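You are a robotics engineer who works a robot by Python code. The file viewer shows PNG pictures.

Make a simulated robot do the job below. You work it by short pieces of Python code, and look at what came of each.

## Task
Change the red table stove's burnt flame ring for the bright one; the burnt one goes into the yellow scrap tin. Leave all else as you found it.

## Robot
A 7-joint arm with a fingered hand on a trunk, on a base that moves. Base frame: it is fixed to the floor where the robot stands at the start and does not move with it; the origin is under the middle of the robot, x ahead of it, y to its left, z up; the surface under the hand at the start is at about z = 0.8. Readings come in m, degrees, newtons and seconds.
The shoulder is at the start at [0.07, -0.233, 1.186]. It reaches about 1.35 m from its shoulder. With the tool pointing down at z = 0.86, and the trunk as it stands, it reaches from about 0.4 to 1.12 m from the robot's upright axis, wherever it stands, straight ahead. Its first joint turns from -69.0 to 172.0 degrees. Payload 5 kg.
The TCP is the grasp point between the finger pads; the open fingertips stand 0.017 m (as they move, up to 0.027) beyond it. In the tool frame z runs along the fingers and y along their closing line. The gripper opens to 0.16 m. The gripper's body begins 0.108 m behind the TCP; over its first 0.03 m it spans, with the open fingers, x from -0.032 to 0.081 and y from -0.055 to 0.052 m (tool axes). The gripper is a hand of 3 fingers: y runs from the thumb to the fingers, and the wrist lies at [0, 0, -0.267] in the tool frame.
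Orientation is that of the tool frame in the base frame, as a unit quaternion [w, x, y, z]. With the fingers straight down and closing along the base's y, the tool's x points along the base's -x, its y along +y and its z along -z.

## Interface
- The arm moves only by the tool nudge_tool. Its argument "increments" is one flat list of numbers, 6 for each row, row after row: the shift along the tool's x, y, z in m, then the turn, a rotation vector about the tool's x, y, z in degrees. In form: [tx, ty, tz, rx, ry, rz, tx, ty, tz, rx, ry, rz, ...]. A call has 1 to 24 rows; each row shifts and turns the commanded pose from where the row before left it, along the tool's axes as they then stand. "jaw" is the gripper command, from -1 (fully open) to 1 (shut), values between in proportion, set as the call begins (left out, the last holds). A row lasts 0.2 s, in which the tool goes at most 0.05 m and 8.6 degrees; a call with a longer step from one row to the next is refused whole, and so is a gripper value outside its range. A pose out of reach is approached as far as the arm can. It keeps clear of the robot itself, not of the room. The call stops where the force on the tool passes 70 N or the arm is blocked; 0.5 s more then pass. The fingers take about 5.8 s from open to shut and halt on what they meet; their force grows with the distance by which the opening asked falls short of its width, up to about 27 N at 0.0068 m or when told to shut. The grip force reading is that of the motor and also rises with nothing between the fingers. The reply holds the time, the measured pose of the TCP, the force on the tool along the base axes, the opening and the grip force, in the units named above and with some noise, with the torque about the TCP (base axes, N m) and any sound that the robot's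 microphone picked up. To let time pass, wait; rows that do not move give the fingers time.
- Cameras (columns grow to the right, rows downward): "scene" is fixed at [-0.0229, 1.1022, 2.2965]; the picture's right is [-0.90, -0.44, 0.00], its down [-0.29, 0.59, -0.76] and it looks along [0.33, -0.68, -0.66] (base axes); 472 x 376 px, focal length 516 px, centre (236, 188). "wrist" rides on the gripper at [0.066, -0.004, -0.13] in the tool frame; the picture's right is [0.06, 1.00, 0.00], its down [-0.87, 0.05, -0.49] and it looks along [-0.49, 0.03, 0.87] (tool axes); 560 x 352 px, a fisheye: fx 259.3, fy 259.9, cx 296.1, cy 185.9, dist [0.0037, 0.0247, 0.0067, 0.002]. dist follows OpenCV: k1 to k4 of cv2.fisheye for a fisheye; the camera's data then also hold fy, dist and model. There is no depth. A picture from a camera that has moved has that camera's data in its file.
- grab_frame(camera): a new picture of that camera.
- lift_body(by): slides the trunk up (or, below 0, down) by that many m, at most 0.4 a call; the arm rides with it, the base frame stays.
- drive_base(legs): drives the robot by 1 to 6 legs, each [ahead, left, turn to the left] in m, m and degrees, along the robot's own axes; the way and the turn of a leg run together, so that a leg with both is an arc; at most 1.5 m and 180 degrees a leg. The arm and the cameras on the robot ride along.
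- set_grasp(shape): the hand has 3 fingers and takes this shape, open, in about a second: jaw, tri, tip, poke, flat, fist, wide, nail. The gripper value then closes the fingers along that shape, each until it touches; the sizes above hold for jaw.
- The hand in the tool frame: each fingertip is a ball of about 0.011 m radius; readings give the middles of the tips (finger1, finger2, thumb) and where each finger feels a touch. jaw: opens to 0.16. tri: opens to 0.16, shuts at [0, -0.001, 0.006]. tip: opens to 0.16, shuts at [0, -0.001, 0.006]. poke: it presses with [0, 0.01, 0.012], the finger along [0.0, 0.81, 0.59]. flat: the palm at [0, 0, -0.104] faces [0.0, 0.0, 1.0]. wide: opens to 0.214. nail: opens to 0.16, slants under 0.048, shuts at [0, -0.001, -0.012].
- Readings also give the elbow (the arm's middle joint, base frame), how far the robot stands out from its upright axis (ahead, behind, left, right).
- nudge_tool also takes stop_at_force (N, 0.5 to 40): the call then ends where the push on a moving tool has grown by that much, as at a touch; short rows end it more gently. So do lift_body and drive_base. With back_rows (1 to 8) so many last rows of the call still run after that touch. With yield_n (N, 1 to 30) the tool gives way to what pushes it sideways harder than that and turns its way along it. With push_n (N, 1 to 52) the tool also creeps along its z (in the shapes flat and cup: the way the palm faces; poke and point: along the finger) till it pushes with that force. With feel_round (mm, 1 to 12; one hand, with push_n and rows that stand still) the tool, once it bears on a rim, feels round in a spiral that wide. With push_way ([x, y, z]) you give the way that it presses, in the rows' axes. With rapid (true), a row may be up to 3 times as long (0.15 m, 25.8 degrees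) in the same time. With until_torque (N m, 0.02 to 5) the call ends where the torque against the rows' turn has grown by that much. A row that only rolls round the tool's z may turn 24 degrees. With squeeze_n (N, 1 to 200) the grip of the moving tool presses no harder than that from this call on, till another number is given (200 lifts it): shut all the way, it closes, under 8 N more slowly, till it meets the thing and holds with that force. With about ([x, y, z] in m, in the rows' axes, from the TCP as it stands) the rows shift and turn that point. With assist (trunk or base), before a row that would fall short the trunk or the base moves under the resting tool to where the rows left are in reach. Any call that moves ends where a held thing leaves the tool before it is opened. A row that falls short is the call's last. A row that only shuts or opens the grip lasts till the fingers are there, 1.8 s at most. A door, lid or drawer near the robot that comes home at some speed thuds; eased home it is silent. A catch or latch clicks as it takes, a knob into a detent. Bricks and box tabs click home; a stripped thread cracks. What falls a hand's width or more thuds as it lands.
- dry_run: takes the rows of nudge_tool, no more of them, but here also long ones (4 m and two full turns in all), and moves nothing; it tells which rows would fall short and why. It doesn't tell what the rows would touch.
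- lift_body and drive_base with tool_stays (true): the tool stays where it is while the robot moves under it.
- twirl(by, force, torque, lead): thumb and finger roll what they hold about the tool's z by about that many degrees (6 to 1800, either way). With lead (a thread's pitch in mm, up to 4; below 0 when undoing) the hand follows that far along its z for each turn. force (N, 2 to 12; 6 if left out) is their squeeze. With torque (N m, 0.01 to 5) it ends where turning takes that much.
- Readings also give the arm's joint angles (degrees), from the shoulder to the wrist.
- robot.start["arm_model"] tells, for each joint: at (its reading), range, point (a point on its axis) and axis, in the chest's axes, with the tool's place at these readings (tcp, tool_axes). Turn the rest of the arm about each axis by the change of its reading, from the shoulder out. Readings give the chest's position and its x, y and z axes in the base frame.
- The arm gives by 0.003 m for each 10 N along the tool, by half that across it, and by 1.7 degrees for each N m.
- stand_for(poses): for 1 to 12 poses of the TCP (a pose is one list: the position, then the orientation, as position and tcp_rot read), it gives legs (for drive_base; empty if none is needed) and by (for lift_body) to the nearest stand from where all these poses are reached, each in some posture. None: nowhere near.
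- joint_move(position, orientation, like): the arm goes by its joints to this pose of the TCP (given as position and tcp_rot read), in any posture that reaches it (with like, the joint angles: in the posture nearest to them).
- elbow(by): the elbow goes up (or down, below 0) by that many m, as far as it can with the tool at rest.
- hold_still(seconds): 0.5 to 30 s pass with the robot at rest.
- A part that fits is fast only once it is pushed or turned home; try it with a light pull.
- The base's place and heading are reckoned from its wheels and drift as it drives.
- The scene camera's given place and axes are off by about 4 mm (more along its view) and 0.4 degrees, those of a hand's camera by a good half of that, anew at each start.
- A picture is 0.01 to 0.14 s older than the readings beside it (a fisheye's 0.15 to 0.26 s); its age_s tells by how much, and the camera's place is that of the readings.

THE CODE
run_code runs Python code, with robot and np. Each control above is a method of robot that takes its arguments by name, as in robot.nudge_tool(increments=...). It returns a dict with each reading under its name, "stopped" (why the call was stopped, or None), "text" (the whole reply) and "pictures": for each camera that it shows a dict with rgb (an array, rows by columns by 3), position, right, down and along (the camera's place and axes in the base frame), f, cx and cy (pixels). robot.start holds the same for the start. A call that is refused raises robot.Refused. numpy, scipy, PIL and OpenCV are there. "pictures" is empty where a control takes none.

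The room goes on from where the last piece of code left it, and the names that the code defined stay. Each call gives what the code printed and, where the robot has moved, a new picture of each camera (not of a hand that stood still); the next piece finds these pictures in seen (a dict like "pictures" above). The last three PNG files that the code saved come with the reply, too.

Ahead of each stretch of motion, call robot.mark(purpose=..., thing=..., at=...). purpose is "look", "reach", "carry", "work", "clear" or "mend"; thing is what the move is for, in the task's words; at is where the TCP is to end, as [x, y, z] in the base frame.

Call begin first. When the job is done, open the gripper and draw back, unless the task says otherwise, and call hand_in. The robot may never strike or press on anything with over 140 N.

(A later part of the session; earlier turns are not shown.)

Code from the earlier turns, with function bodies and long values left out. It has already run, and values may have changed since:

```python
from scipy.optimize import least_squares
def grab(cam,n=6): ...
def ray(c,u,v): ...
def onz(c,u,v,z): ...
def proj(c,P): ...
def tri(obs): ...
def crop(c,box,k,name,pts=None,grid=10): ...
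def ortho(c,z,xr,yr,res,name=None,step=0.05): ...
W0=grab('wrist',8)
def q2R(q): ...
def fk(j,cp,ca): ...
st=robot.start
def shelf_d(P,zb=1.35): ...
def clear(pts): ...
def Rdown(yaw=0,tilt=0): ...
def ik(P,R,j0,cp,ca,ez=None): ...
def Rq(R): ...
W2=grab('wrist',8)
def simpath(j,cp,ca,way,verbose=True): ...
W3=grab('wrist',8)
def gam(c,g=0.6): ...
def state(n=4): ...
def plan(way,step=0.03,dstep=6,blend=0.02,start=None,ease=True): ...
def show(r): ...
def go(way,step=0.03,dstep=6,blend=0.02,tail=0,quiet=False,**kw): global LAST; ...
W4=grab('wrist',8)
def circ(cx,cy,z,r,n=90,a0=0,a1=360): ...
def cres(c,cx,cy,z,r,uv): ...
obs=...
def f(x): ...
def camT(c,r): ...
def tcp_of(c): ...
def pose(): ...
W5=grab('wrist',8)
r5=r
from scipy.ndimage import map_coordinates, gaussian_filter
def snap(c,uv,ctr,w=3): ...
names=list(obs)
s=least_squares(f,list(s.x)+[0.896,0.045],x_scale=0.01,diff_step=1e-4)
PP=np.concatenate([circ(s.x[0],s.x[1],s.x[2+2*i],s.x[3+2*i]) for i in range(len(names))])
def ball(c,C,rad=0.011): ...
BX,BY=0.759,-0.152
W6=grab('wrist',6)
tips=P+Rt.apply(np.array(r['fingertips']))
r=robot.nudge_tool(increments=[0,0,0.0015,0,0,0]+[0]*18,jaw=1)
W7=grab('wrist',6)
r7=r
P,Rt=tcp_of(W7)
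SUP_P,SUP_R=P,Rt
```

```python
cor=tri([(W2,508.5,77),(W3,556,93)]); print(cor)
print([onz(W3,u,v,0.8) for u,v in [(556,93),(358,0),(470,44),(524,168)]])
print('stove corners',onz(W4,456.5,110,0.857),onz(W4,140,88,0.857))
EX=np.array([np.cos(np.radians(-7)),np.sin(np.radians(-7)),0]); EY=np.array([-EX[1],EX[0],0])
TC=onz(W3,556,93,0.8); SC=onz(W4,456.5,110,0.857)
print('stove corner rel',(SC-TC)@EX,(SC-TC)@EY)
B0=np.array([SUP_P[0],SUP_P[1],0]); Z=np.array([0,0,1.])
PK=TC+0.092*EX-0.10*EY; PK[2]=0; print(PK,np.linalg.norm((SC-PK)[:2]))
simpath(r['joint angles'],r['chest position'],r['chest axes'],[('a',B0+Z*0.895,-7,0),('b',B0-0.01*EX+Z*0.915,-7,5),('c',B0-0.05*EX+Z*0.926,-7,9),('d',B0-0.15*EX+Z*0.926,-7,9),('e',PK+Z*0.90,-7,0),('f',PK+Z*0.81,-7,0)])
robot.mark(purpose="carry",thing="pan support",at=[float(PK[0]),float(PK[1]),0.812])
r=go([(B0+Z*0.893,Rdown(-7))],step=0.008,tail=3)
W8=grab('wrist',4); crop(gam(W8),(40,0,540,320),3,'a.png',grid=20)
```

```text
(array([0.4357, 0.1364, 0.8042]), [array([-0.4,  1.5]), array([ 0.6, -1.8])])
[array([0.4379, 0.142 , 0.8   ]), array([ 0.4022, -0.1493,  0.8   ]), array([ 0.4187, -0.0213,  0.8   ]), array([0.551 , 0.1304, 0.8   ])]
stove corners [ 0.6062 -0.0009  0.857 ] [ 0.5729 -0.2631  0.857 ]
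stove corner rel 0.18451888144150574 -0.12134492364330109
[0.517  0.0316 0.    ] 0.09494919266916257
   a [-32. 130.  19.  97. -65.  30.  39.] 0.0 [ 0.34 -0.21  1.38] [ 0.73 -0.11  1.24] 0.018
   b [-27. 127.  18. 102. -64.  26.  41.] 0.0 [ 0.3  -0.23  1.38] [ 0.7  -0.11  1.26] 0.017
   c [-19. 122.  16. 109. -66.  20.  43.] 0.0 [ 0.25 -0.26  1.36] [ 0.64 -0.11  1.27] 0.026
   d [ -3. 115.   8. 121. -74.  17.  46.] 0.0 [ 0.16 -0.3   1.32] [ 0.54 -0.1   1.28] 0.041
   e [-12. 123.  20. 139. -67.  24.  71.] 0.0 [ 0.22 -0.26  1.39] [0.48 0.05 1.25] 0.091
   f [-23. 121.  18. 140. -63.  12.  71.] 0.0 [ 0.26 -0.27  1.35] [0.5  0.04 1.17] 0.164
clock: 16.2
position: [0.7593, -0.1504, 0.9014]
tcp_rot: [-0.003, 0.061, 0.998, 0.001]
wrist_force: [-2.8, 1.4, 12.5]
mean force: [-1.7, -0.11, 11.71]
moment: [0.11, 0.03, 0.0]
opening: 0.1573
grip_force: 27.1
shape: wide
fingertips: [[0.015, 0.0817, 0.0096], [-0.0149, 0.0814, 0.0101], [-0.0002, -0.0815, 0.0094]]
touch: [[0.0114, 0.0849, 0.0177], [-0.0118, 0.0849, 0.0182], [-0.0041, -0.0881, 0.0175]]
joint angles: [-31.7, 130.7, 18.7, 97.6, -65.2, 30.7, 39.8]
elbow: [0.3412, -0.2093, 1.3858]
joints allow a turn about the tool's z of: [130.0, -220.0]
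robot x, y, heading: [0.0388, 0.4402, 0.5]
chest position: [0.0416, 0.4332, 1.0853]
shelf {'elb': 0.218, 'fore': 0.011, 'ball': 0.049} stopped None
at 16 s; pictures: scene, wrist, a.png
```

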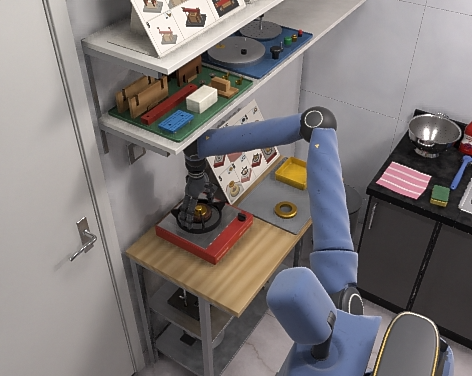

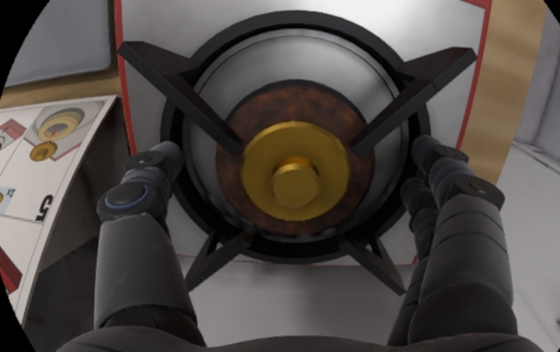

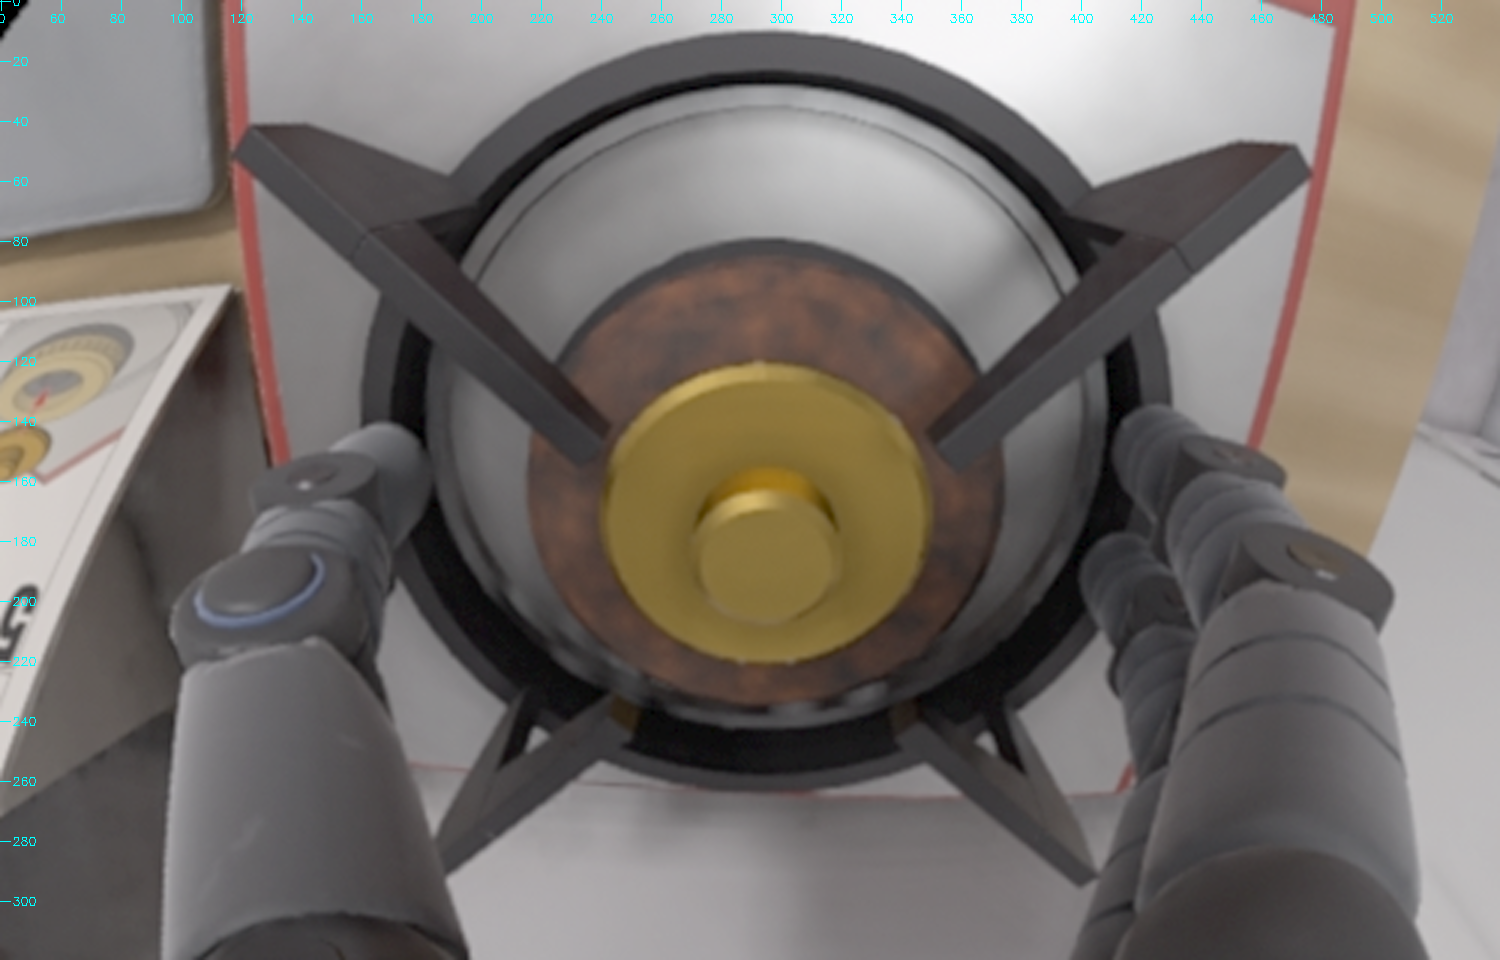

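```python
r8=r
W8=grab('wrist',8); P,Rt=tcp_of(W8); print(P)
tips=P+Rt.apply(np.array(r8['fingertips']))
crop(gam(W8,0.5),(140,0,460,290),5,'a.png',pts=np.concatenate([ball(W8,t) for t in tips]))
crop(gam(W6,0.45),(130,0,300,300),5,'b.png')
crop(gam(W4,0.45),(190,230,390,330),8,'c.png')
```

```text
[ 0.7594 -0.151   0.8996]
at 16 s; pictures: a.png, b.png, c.png
```

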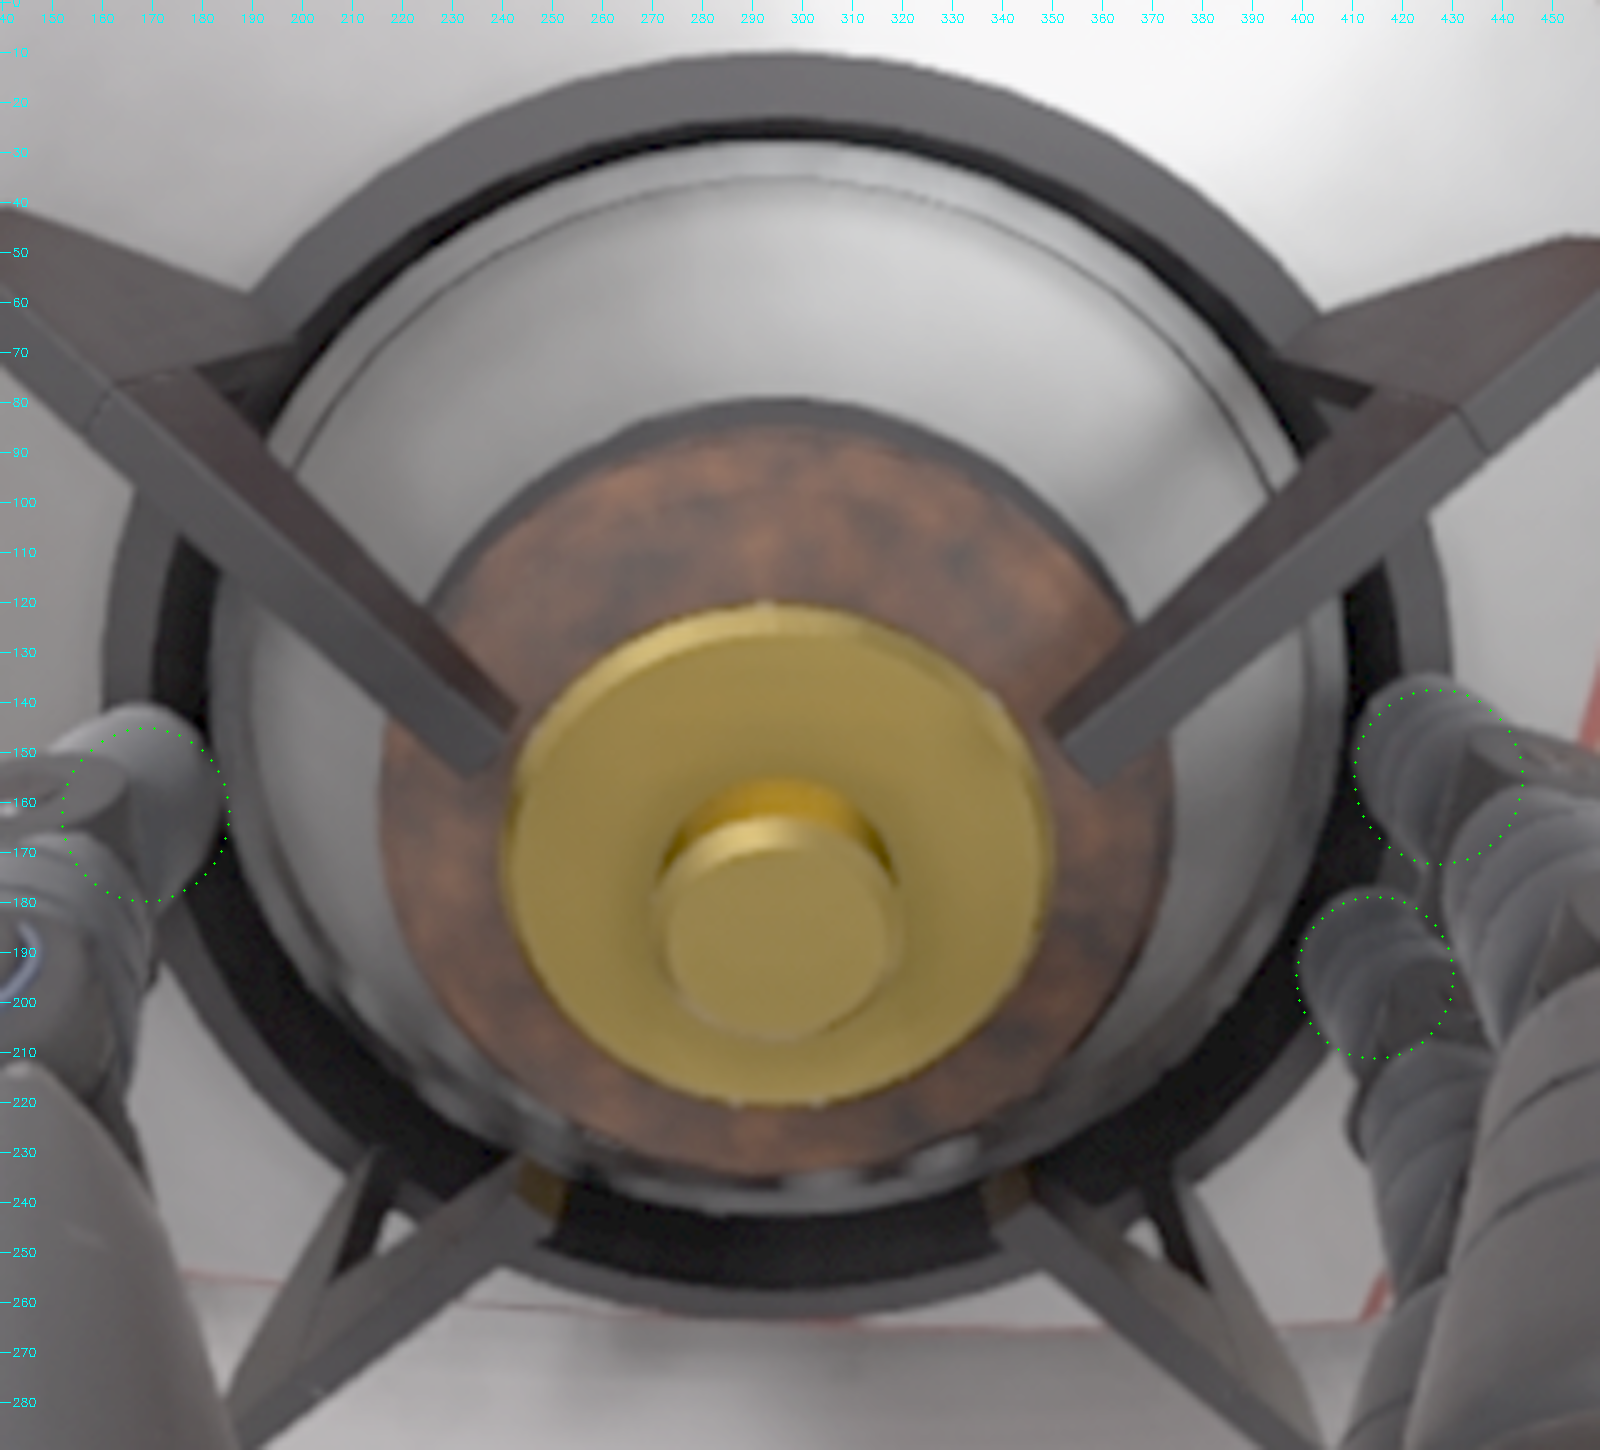

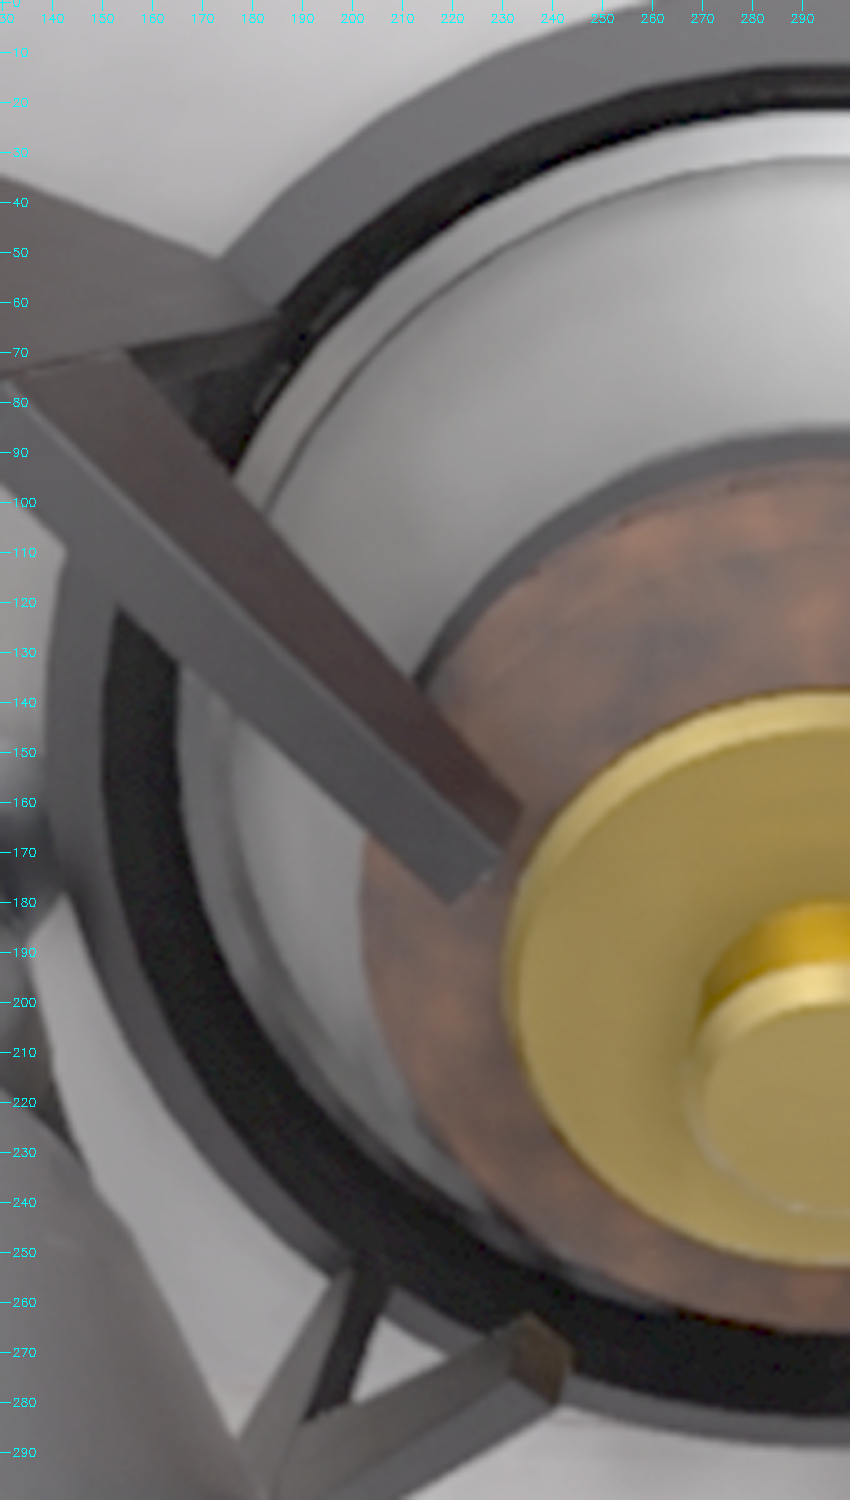

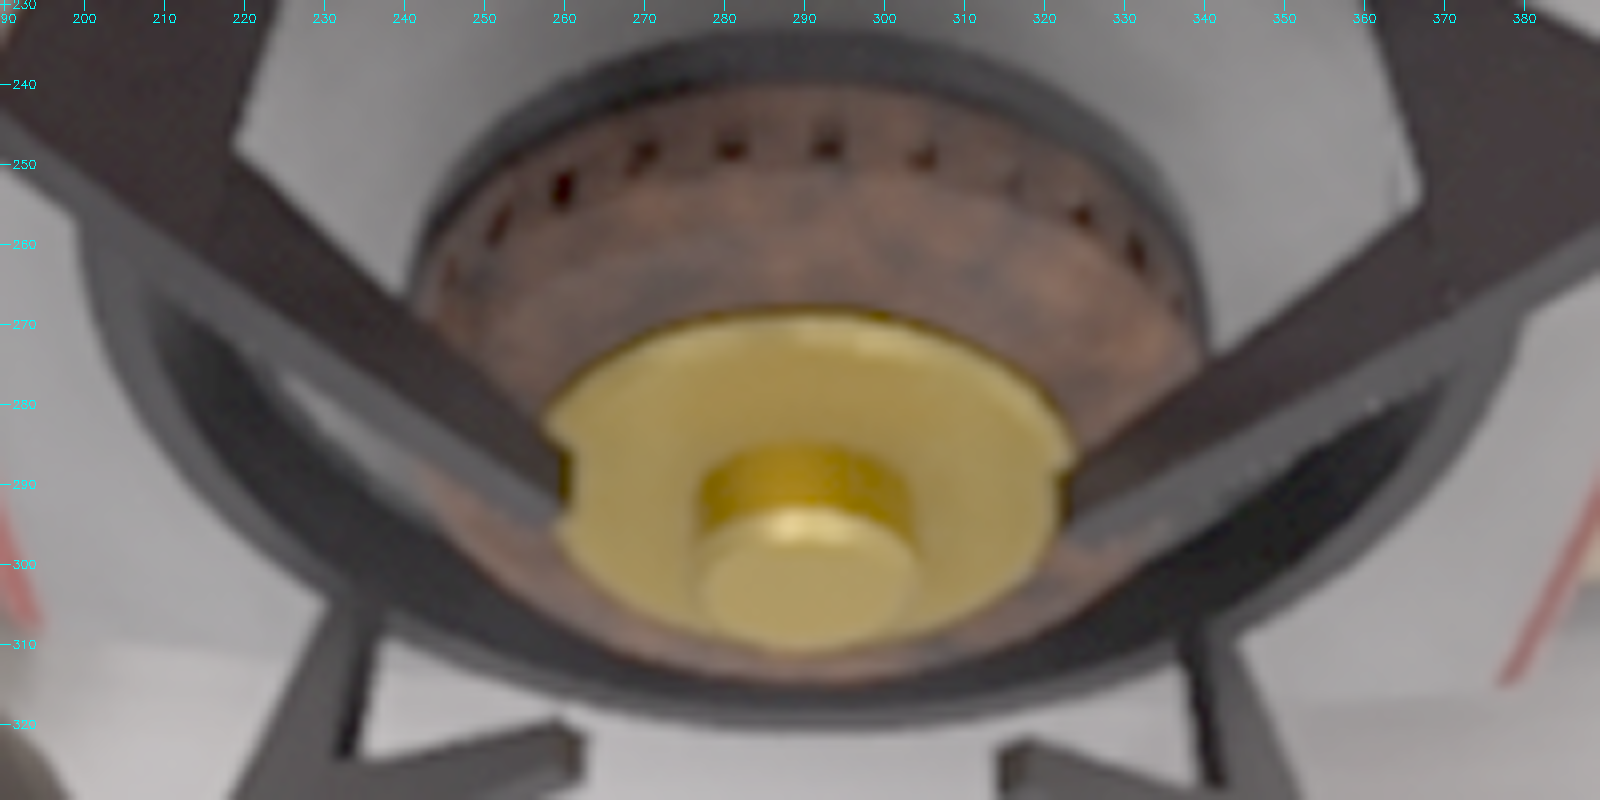

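```python
def fitc(o,x0,fix=None):
    def g(x):
        e=[]
        for c,uv in o: e+=cres(c,*x,uv)
        if fix is not None:
            e+=[(x[i]-v)*1e4 for i,v in fix.items()]
        return e
    q=least_squares(g,x0,x_scale=0.01,diff_step=1e-4); return q.x,round(float(np.std(q.fun)),2)
ro=[(W8,snap(W8,[(295,27.5),(240,40),(350,41),(196,83),(181.3,130),(409,130),(200,193),(225,222),(390,196),(365,224),(295,242.5)],np.array([295,135.]))),
    (W6,snap(W6,[(297,21.5),(240,33),(200,62),(165,145),(180,206),(210,241),(360,37),(400,72),(428,150),(410,207),(380,243)],np.array([296,147.]),4)),
    (W4,snap(W4,[(224,277),(232,286),(245,296)],np.array([290,250.]),2))]
print('ridge outer',fitc(ro,[BX,BY,0.865,0.08]),fitc(ro,[BX,BY,0.865,0.08],{0:0.7586}))
print('ridge inner',fitc([(W8,[(295,35),(240,48.5),(350,49),(187.5,130),(402,132)])],[BX,BY,0.865,0.075],{2:0.864}))
si=obs['sup_top_in']+[(W6,snap(W6,[(297,12.5),(240,23),(200,48),(150,150),(165,213),(190,246),(260,278),(297,283),(443,155),(360,26)],np.array([296,150.]),2))]
print('sup in',fitc(si,[BX,BY,0.88,0.083]))
print('prong in top',tri([(W4,259,296),(W5,240,161),(W6,219.5,181)]),tri([(W4,324.5,299.5),(W5,357.5,167),(W6,380,187)]))
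```

```text
ridge outer (array([ 0.7593, -0.1512,  0.8639,  0.082 ]), 1.17) (array([ 0.7586, -0.1512,  0.8653,  0.0812]), 1.15)
ridge inner (array([ 0.7587, -0.1522,  0.864 ,  0.0768]), 0.2)
sup in (array([ 0.7586, -0.1519,  0.8801,  0.0839]), 0.82)
prong in top (array([ 0.7317, -0.1754,  0.926 ]), [array([-1.4,  0.3]), array([ 1.7, -0.3]), array([ 1. , -0.2])]) (array([ 0.737 , -0.1221,  0.9276]), [array([0.4, 0.2]), array([ 0.7, -0.9]), array([-1.9,  0.8])])
at 16 s; pictures: none, as the robot has not moved
```

```python
robot.mark(purpose="mend",thing="pan support",at=[0.7595,-0.1518,0.888])
r=robot.nudge_tool(increments=[0,0,-0.004,0,0,0]*2+[0]*30,jaw=-0.03); LAST=r; show(r)
W9=grab('wrist',6); P,Rt=tcp_of(W9); print(P)
tips=P+Rt.apply(np.array(r['fingertips'])); print(tips,np.hypot(tips[:,0]-BX,tips[:,1]-BY))
crop(gam(W9),(100,0,500,300),4,'a.png',pts=np.concatenate([ball(W9,t) for t in tips]),grid=20)
```

```text
clock: 17.3
position: [0.7607, -0.1509, 0.9008]
tcp_rot: [-0.003, 0.059, 0.998, 0.0]
wrist_force: [-0.6, 0.6, -1.3]
mean force: [-0.21, -0.55, -0.46]
moment: [-0.04, -0.03, 0.02]
opening: 0.1269
grip_force: 0.1
shape: wide
fingertips: [[0.0156, 0.071, 0.0088], [-0.0145, 0.071, 0.0091], [-0.0008, -0.0722, 0.0078]]
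joint angles: [-31.4, 130.9, 18.6, 97.7, -65.4, 30.7, 39.8]
elbow: [0.3416, -0.2109, 1.3901]
joints allow a turn about the tool's z of: [130.0, -220.0]
robot x, y, heading: [0.0389, 0.4401, 0.5]
chest position: [0.0436, 0.4312, 1.085]
stopped in row 4: the held thing left the tool; the commanded pose is now the measured one
shelf {'elb': 0.216, 'fore': 0.009, 'ball': 0.048} stopped stopped in row 4: the held thing left the tool; the commanded pose is now the measured one
[ 0.7595 -0.1519  0.8999]
[[ 0.7524 -0.0795  0.8909]
 [ 0.7822 -0.0831  0.8905]
 [ 0.7517 -0.2237  0.8923]] [0.0728 0.0727 0.072 ]
at 18 s; pictures: scene, wrist, a.png
```

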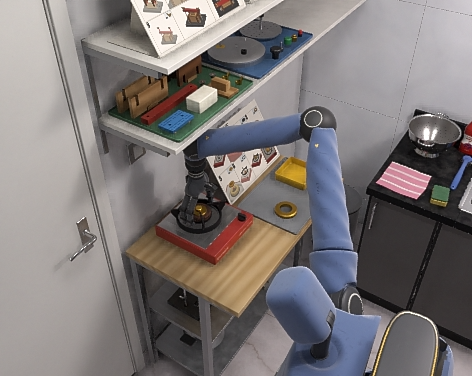

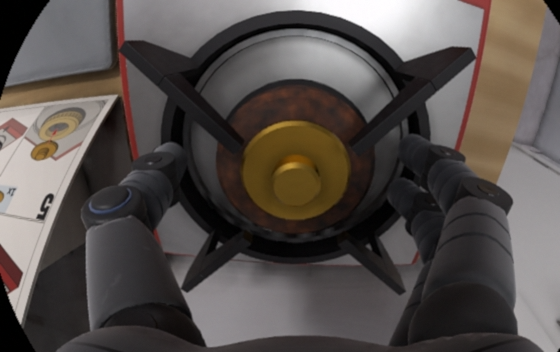

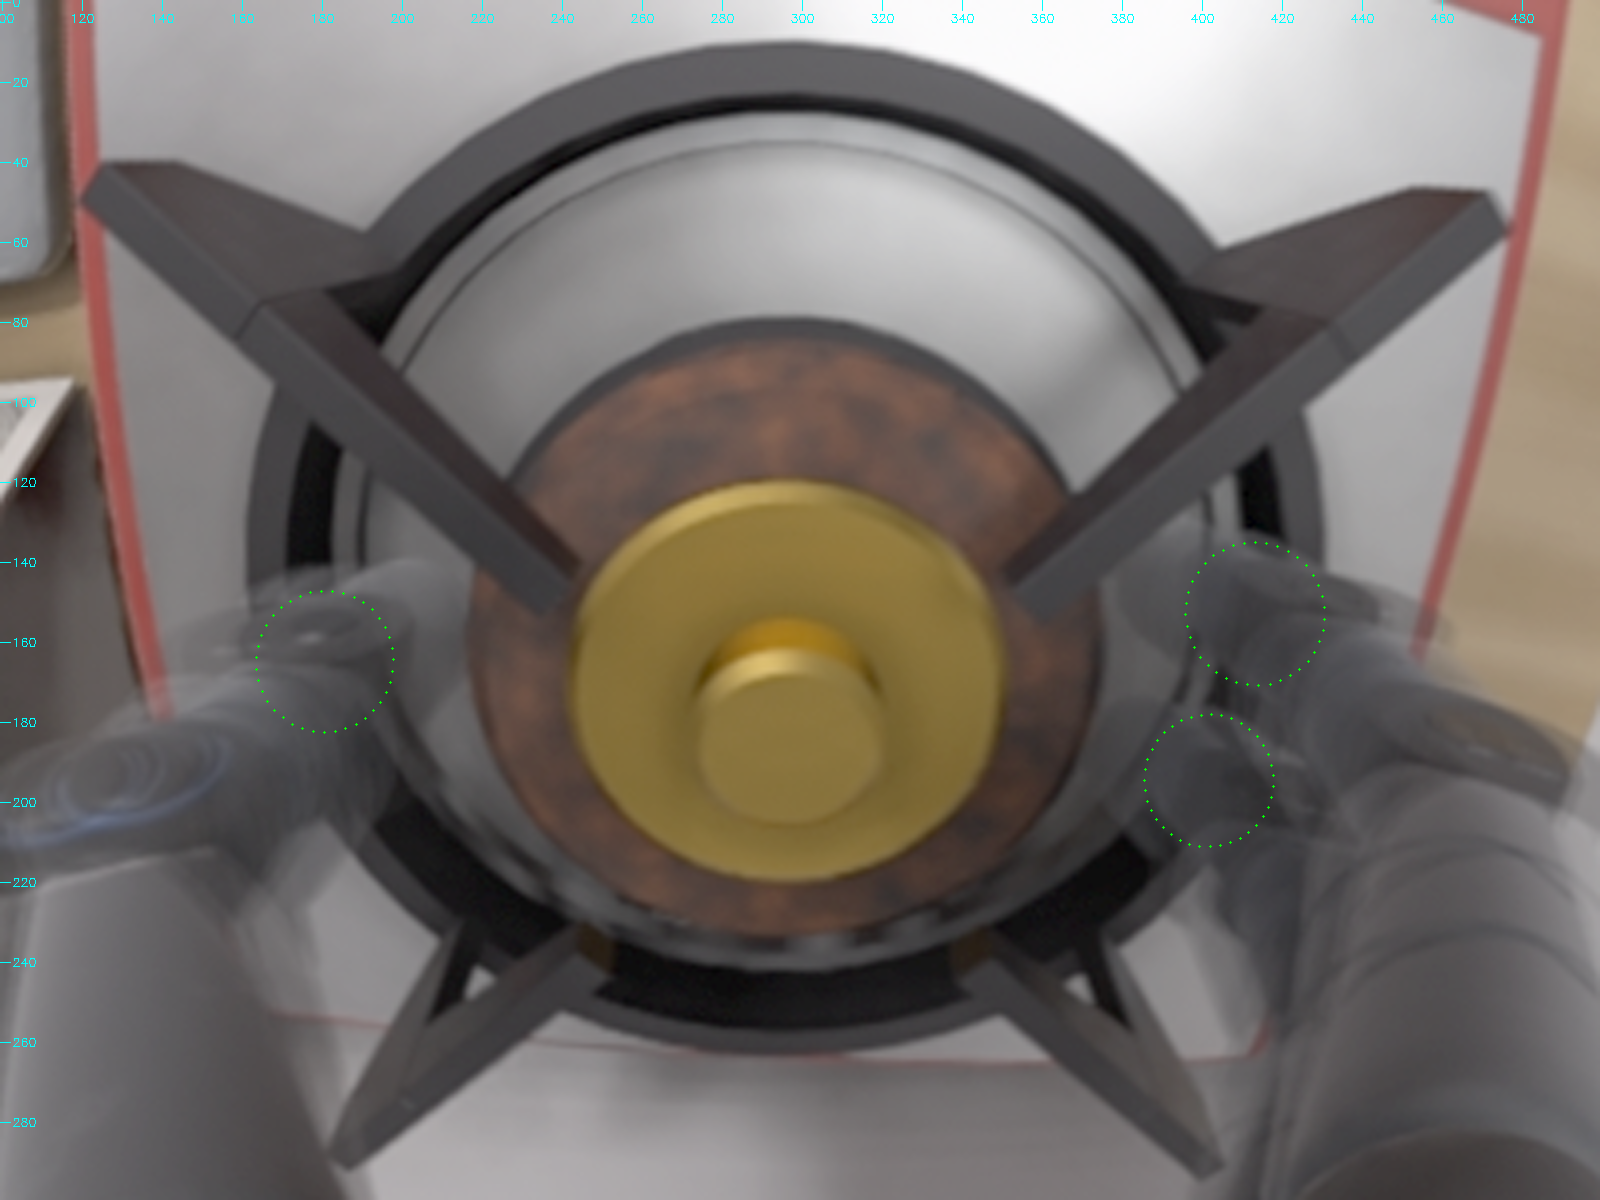

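```python
r=robot.hold_still(seconds=0.5); LAST=r; show(r)
def look(r,box=(100,0,500,300),k=4,extra=None,name='a.png',n=5):
    W=grab('wrist',n); P,Rt=tcp_of(W)
    tips=P+Rt.apply(np.array(r['fingertips'])); print('tcp',P,(Rt*Rdown(0).inv()).as_rotvec(degrees=True).round(2)); print(tips)
    pts=[ball(W,t) for t in tips]
    if extra is not None: pts.append(extra)
    crop(gam(W),box,k,name,pts=np.concatenate(pts),grid=20 if k<5 else 10)
    return W,tips
W9,tips=look(r); print(np.hypot(tips[:,0]-BX,tips[:,1]-BY))
crop(gam(grab('scene',4)),(150,150,260,250),10,'b.png')
```

```text
clock: 18.5
position: [0.7608, -0.1508, 0.9005]
tcp_rot: [-0.003, 0.06, 0.998, 0.0]
wrist_force: [0.6, 0.4, 0.6]
mean force: [-0.04, 0.12, 0.48]
moment: [0.01, 0.01, -0.01]
opening: 0.1065
grip_force: 0.0
shape: wide
fingertips: [[0.0149, 0.0669, 0.006], [-0.015, 0.0662, 0.0057], [0.0, -0.0669, 0.005]]
joint angles: [-31.5, 130.9, 18.5, 97.7, -65.4, 30.8, 39.8]
elbow: [0.3416, -0.2109, 1.3901]
robot x, y, heading: [0.0389, 0.4402, 0.5]
chest position: [0.0436, 0.4312, 1.085]
shelf {'elb': 0.216, 'fore': 0.01, 'ball': 0.05} stopped None
tcp [ 0.7595 -0.1521  0.8995] [-0.14  0.28 -6.8 ]
[[ 0.7526 -0.0839  0.8933]
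 [ 0.7822 -0.0881  0.8935]
 [ 0.7516 -0.2185  0.8946]]
[0.0684 0.068  0.0669]
at 18 s; pictures: scene, wrist, a.png, b.png
```

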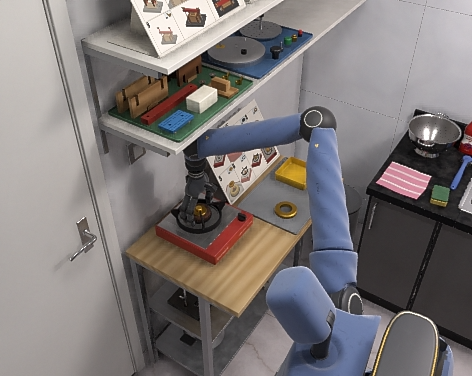

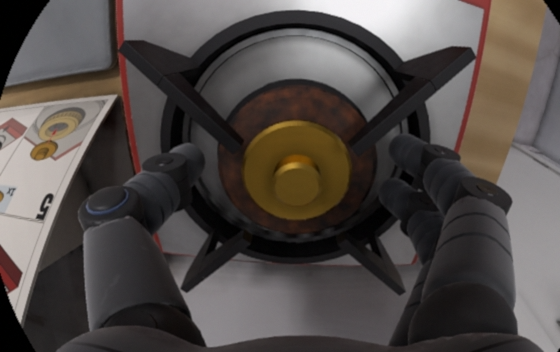

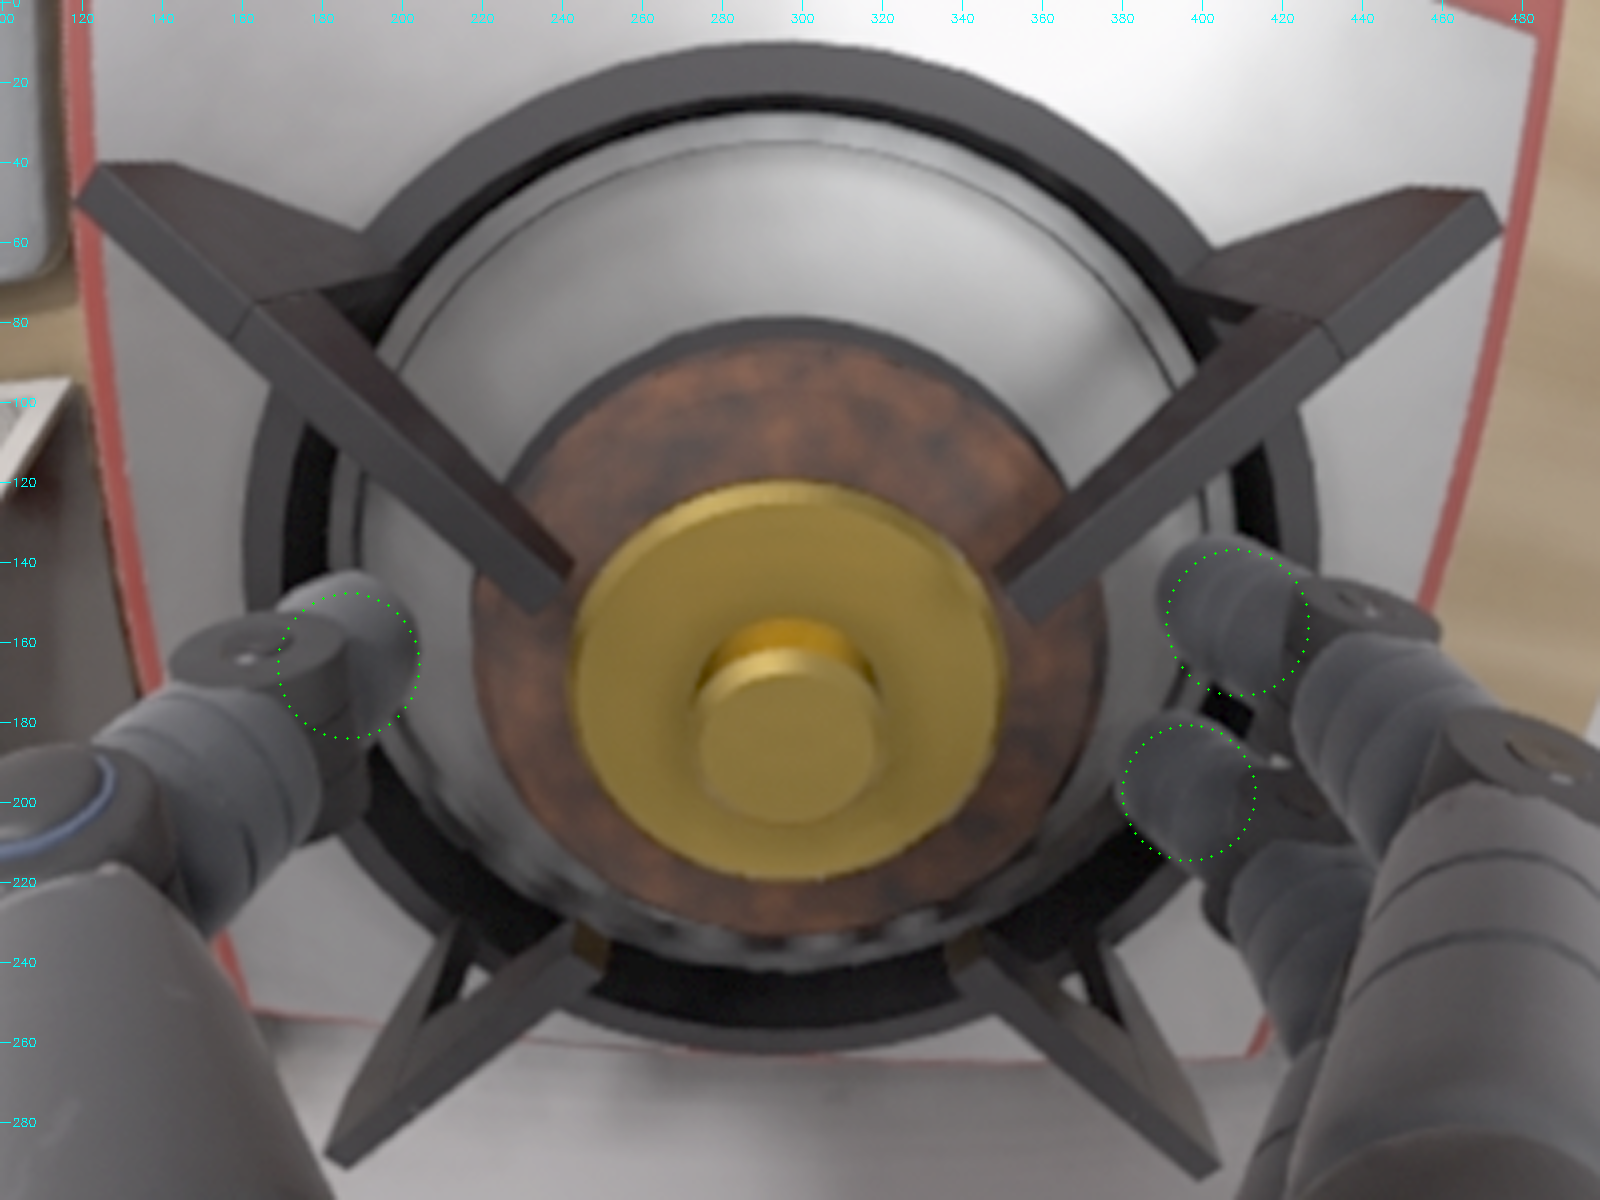

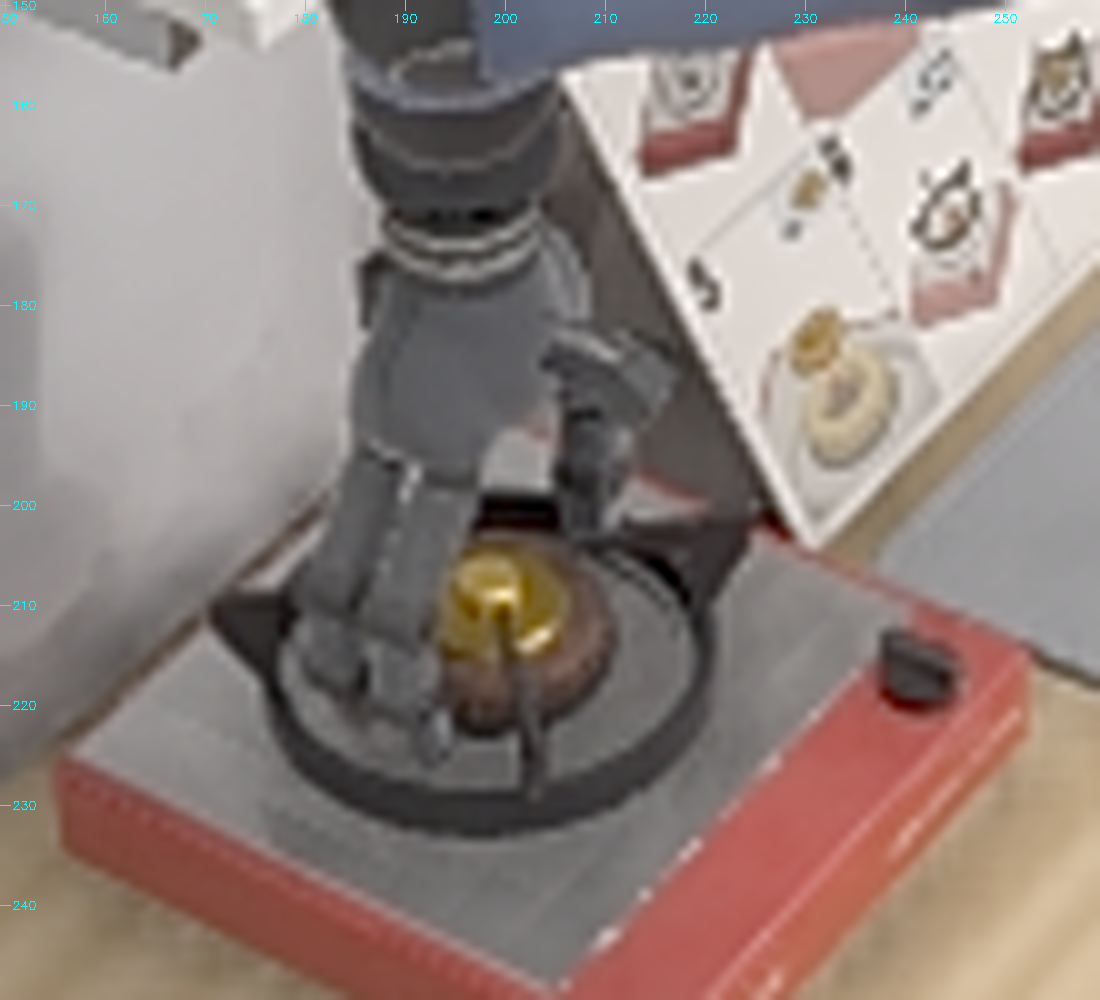

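```python
def intool(c,u,v,x):
    P,Rt=tcp_of(c); o=Rt.inv().apply(c['position']-P); d=Rt.inv().apply(ray(c,u,v)); return o+d*(x-o[0])/d[0]
for n,c,rr,th,f1,thp,f1p in [('now',W9,r,(163,162),(438.5,150),(104,203),(484,189)),('open',W0,st,(135.5,160),(459,154),(118,198),(482,188)),('slip',W8,r8,(142,158),(448,151),(126,195),(477,186)),('grip',W7,r7,(114,165),(475,160),(112,200),(498,192))]:
    print(n,'thumb',intool(c,*thp,0.0145),intool(c,*th,0.013),rr['fingertips'][2],' f1',intool(c,*f1p,0.028),intool(c,*f1,0.027),rr['fingertips'][0])
```

```text
now thumb [ 0.0145 -0.0771 -0.06  ] [ 0.013  -0.0698 -0.0179] [0.0, -0.0669, 0.005]  f1 [ 0.028   0.0723 -0.0566] [ 0.027   0.0736 -0.0136] [0.0149, 0.0669, 0.006]
open thumb [ 0.0145 -0.0727 -0.0557] [ 0.013  -0.0882 -0.0164] [-0.0006, -0.0917, 0.0047]  f1 [ 0.028   0.0717 -0.0558] [ 0.027   0.0862 -0.0158] [0.0152, 0.0899, 0.0068]
slip thumb [ 0.0145 -0.0702 -0.0531] [ 0.013  -0.0855 -0.0136] [-0.0002, -0.0815, 0.0094]  f1 [ 0.028   0.07   -0.0544] [ 0.027   0.0802 -0.0132] [0.015, 0.0817, 0.0096]
grip thumb [ 0.0145 -0.0747 -0.0575] [ 0.013  -0.0985 -0.0233] [-0.0002, -0.1021, -0.0024]  f1 [ 0.028   0.0791 -0.0583] [ 0.027   0.0934 -0.0221] [0.0148, 0.1008, 0.0006]
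at 18 s; pictures: none, as the robot has not moved
```

```python
r=go([([0.7595,-0.1522,0.8808],Rdown(-7))],step=0.005,stop_at_force=4)
if not r['stopped']:
    r=robot.nudge_tool(increments=[0]*18,jaw=1-2*0.128/0.214); LAST=r; show(r)
W10,tips=look(r,(60,0,520,320),3); print(np.hypot(tips[:,0]-BX,tips[:,1]-BY))
```

```text
clock: 19.9
position: [0.759, -0.1507, 0.8806]
tcp_rot: [-0.003, 0.06, 0.998, 0.0]
wrist_force: [0.9, 1.4, -0.4]
moment: [-0.01, 0.03, 0.02]
opening: 0.1064
grip_force: 0.0
shape: wide
fingertips: [[0.0149, 0.0669, 0.006], [-0.015, 0.0662, 0.0057], [0.0, -0.0669, 0.005]]
touch: [-, -, [0.0072, -0.0756, 0.0142]]
joint angles: [-32.6, 130.3, 18.5, 98.2, -64.2, 29.5, 40.4]
elbow: [0.3456, -0.2151, 1.3767]
joints allow a turn about the tool's z of: [130.0, -220.0]
robot x, y, heading: [0.0389, 0.4402, 0.5]
chest position: [0.0437, 0.4314, 1.085]
shelf {'elb': 0.212, 'fore': 0.023, 'ball': 0.066} stopped None
clock: 25.1
position: [0.7591, -0.1559, 0.8841]
tcp_rot: [0.002, 0.06, 0.998, -0.004]
wrist_force: [-3.0, -17.0, 11.0]
mean force: [-1.11, -6.99, 7.36]
moment: [-0.23, 0.08, 0.11]
opening: 0.1245
grip_force: 0.1
shape: wide
fingertips: [[0.0146, 0.0731, 0.0055], [-0.0147, 0.0733, 0.0071], [-0.0001, -0.0693, 0.0035]]
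touch: [[0.021, 0.0788, 0.0167], [-0.0214, 0.079, 0.0175], [0.0061, -0.08, 0.007]]
joint angles: [-32.2, 130.3, 18.4, 98.2, -64.5, 29.1, 40.3]
elbow: [0.3413, -0.2149, 1.3829]
joints allow a turn about the tool's z of: [130.0, -220.0]
robot x, y, heading: [0.0389, 0.4401, 0.5]
chest position: [0.042, 0.4309, 1.0841]
shelf {'elb': 0.216, 'fore': 0.022, 'ball': 0.063} stopped None
tcp [ 0.7598 -0.1573  0.8858] [-0.58 -0.23 -6.88]
[[ 0.7541 -0.0831  0.8796]
 [ 0.7832 -0.0864  0.8781]
 [ 0.7516 -0.2262  0.883 ]]
[0.0691 0.0699 0.0745]
at 25 s; pictures: scene, wrist, a.png
```

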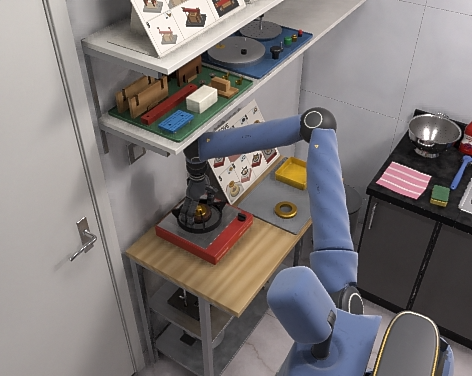

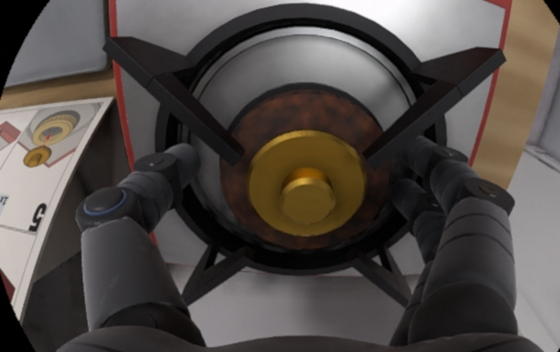

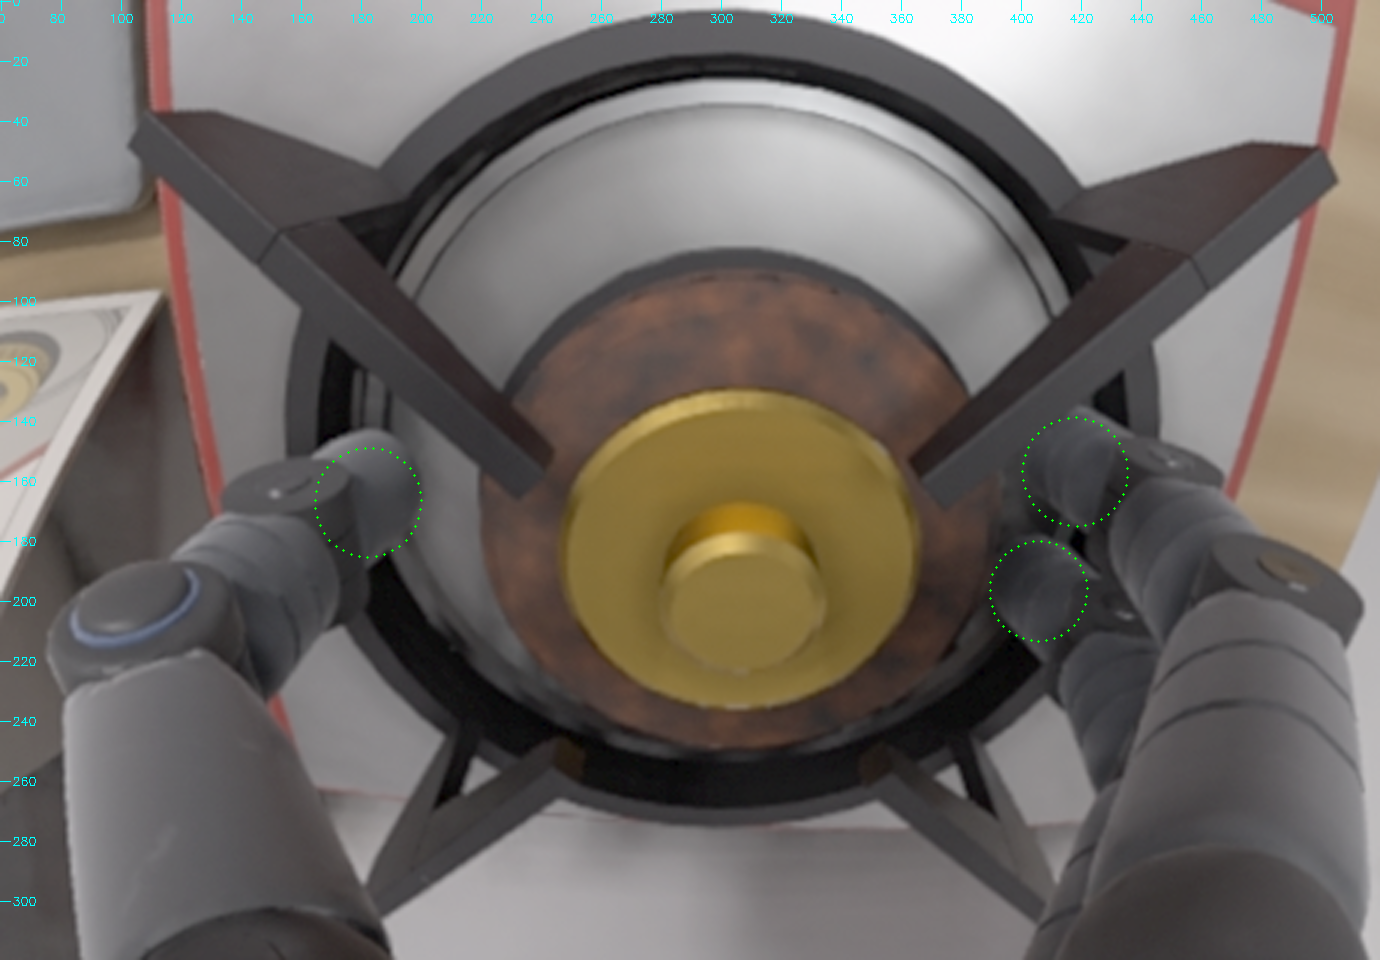

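```python
r=robot.nudge_tool(increments=[0,0,-0.0025,0,0,0]*2+[0]*18); LAST=r; show(r)
W11,tips=look(r,(60,0,520,320),3,extra=PP); print(np.hypot(tips[:,0]-BX,tips[:,1]-BY))
```

```text
clock: 26.5
position: [0.7602, -0.1557, 0.8862]
tcp_rot: [0.0, 0.064, 0.998, -0.004]
wrist_force: [-0.6, -12.7, 0.4]
mean force: [-0.7, -13.95, 1.1]
moment: [-0.36, 0.02, -0.12]
opening: 0.1283
grip_force: 0.0
shape: wide
fingertips: [[0.0158, 0.077, 0.0061], [-0.0152, 0.0777, 0.006], [0.0, -0.0669, 0.005]]
touch: [[0.0203, 0.0865, 0.0075], [-0.019, 0.0876, 0.0061], [0.005, -0.0766, 0.0077]]
joint angles: [-32.1, 130.3, 18.4, 98.2, -64.6, 29.2, 40.7]
elbow: [0.3406, -0.2137, 1.3804]
joints allow a turn about the tool's z of: [130.0, -220.0]
robot x, y, heading: [0.0389, 0.4401, 0.5]
chest position: [0.0426, 0.4313, 1.0854]
shelf {'elb': 0.215, 'fore': 0.02, 'ball': 0.062} stopped None
tcp [ 0.7605 -0.1553  0.8869] [-0.53 -0.21 -7.19]
[[ 0.7545 -0.077   0.8801]
 [ 0.7853 -0.0801  0.8803]
 [ 0.7522 -0.2217  0.8825]]
[0.0752 0.0765 0.07  ]
at 26 s; pictures: scene, wrist, a.png
```

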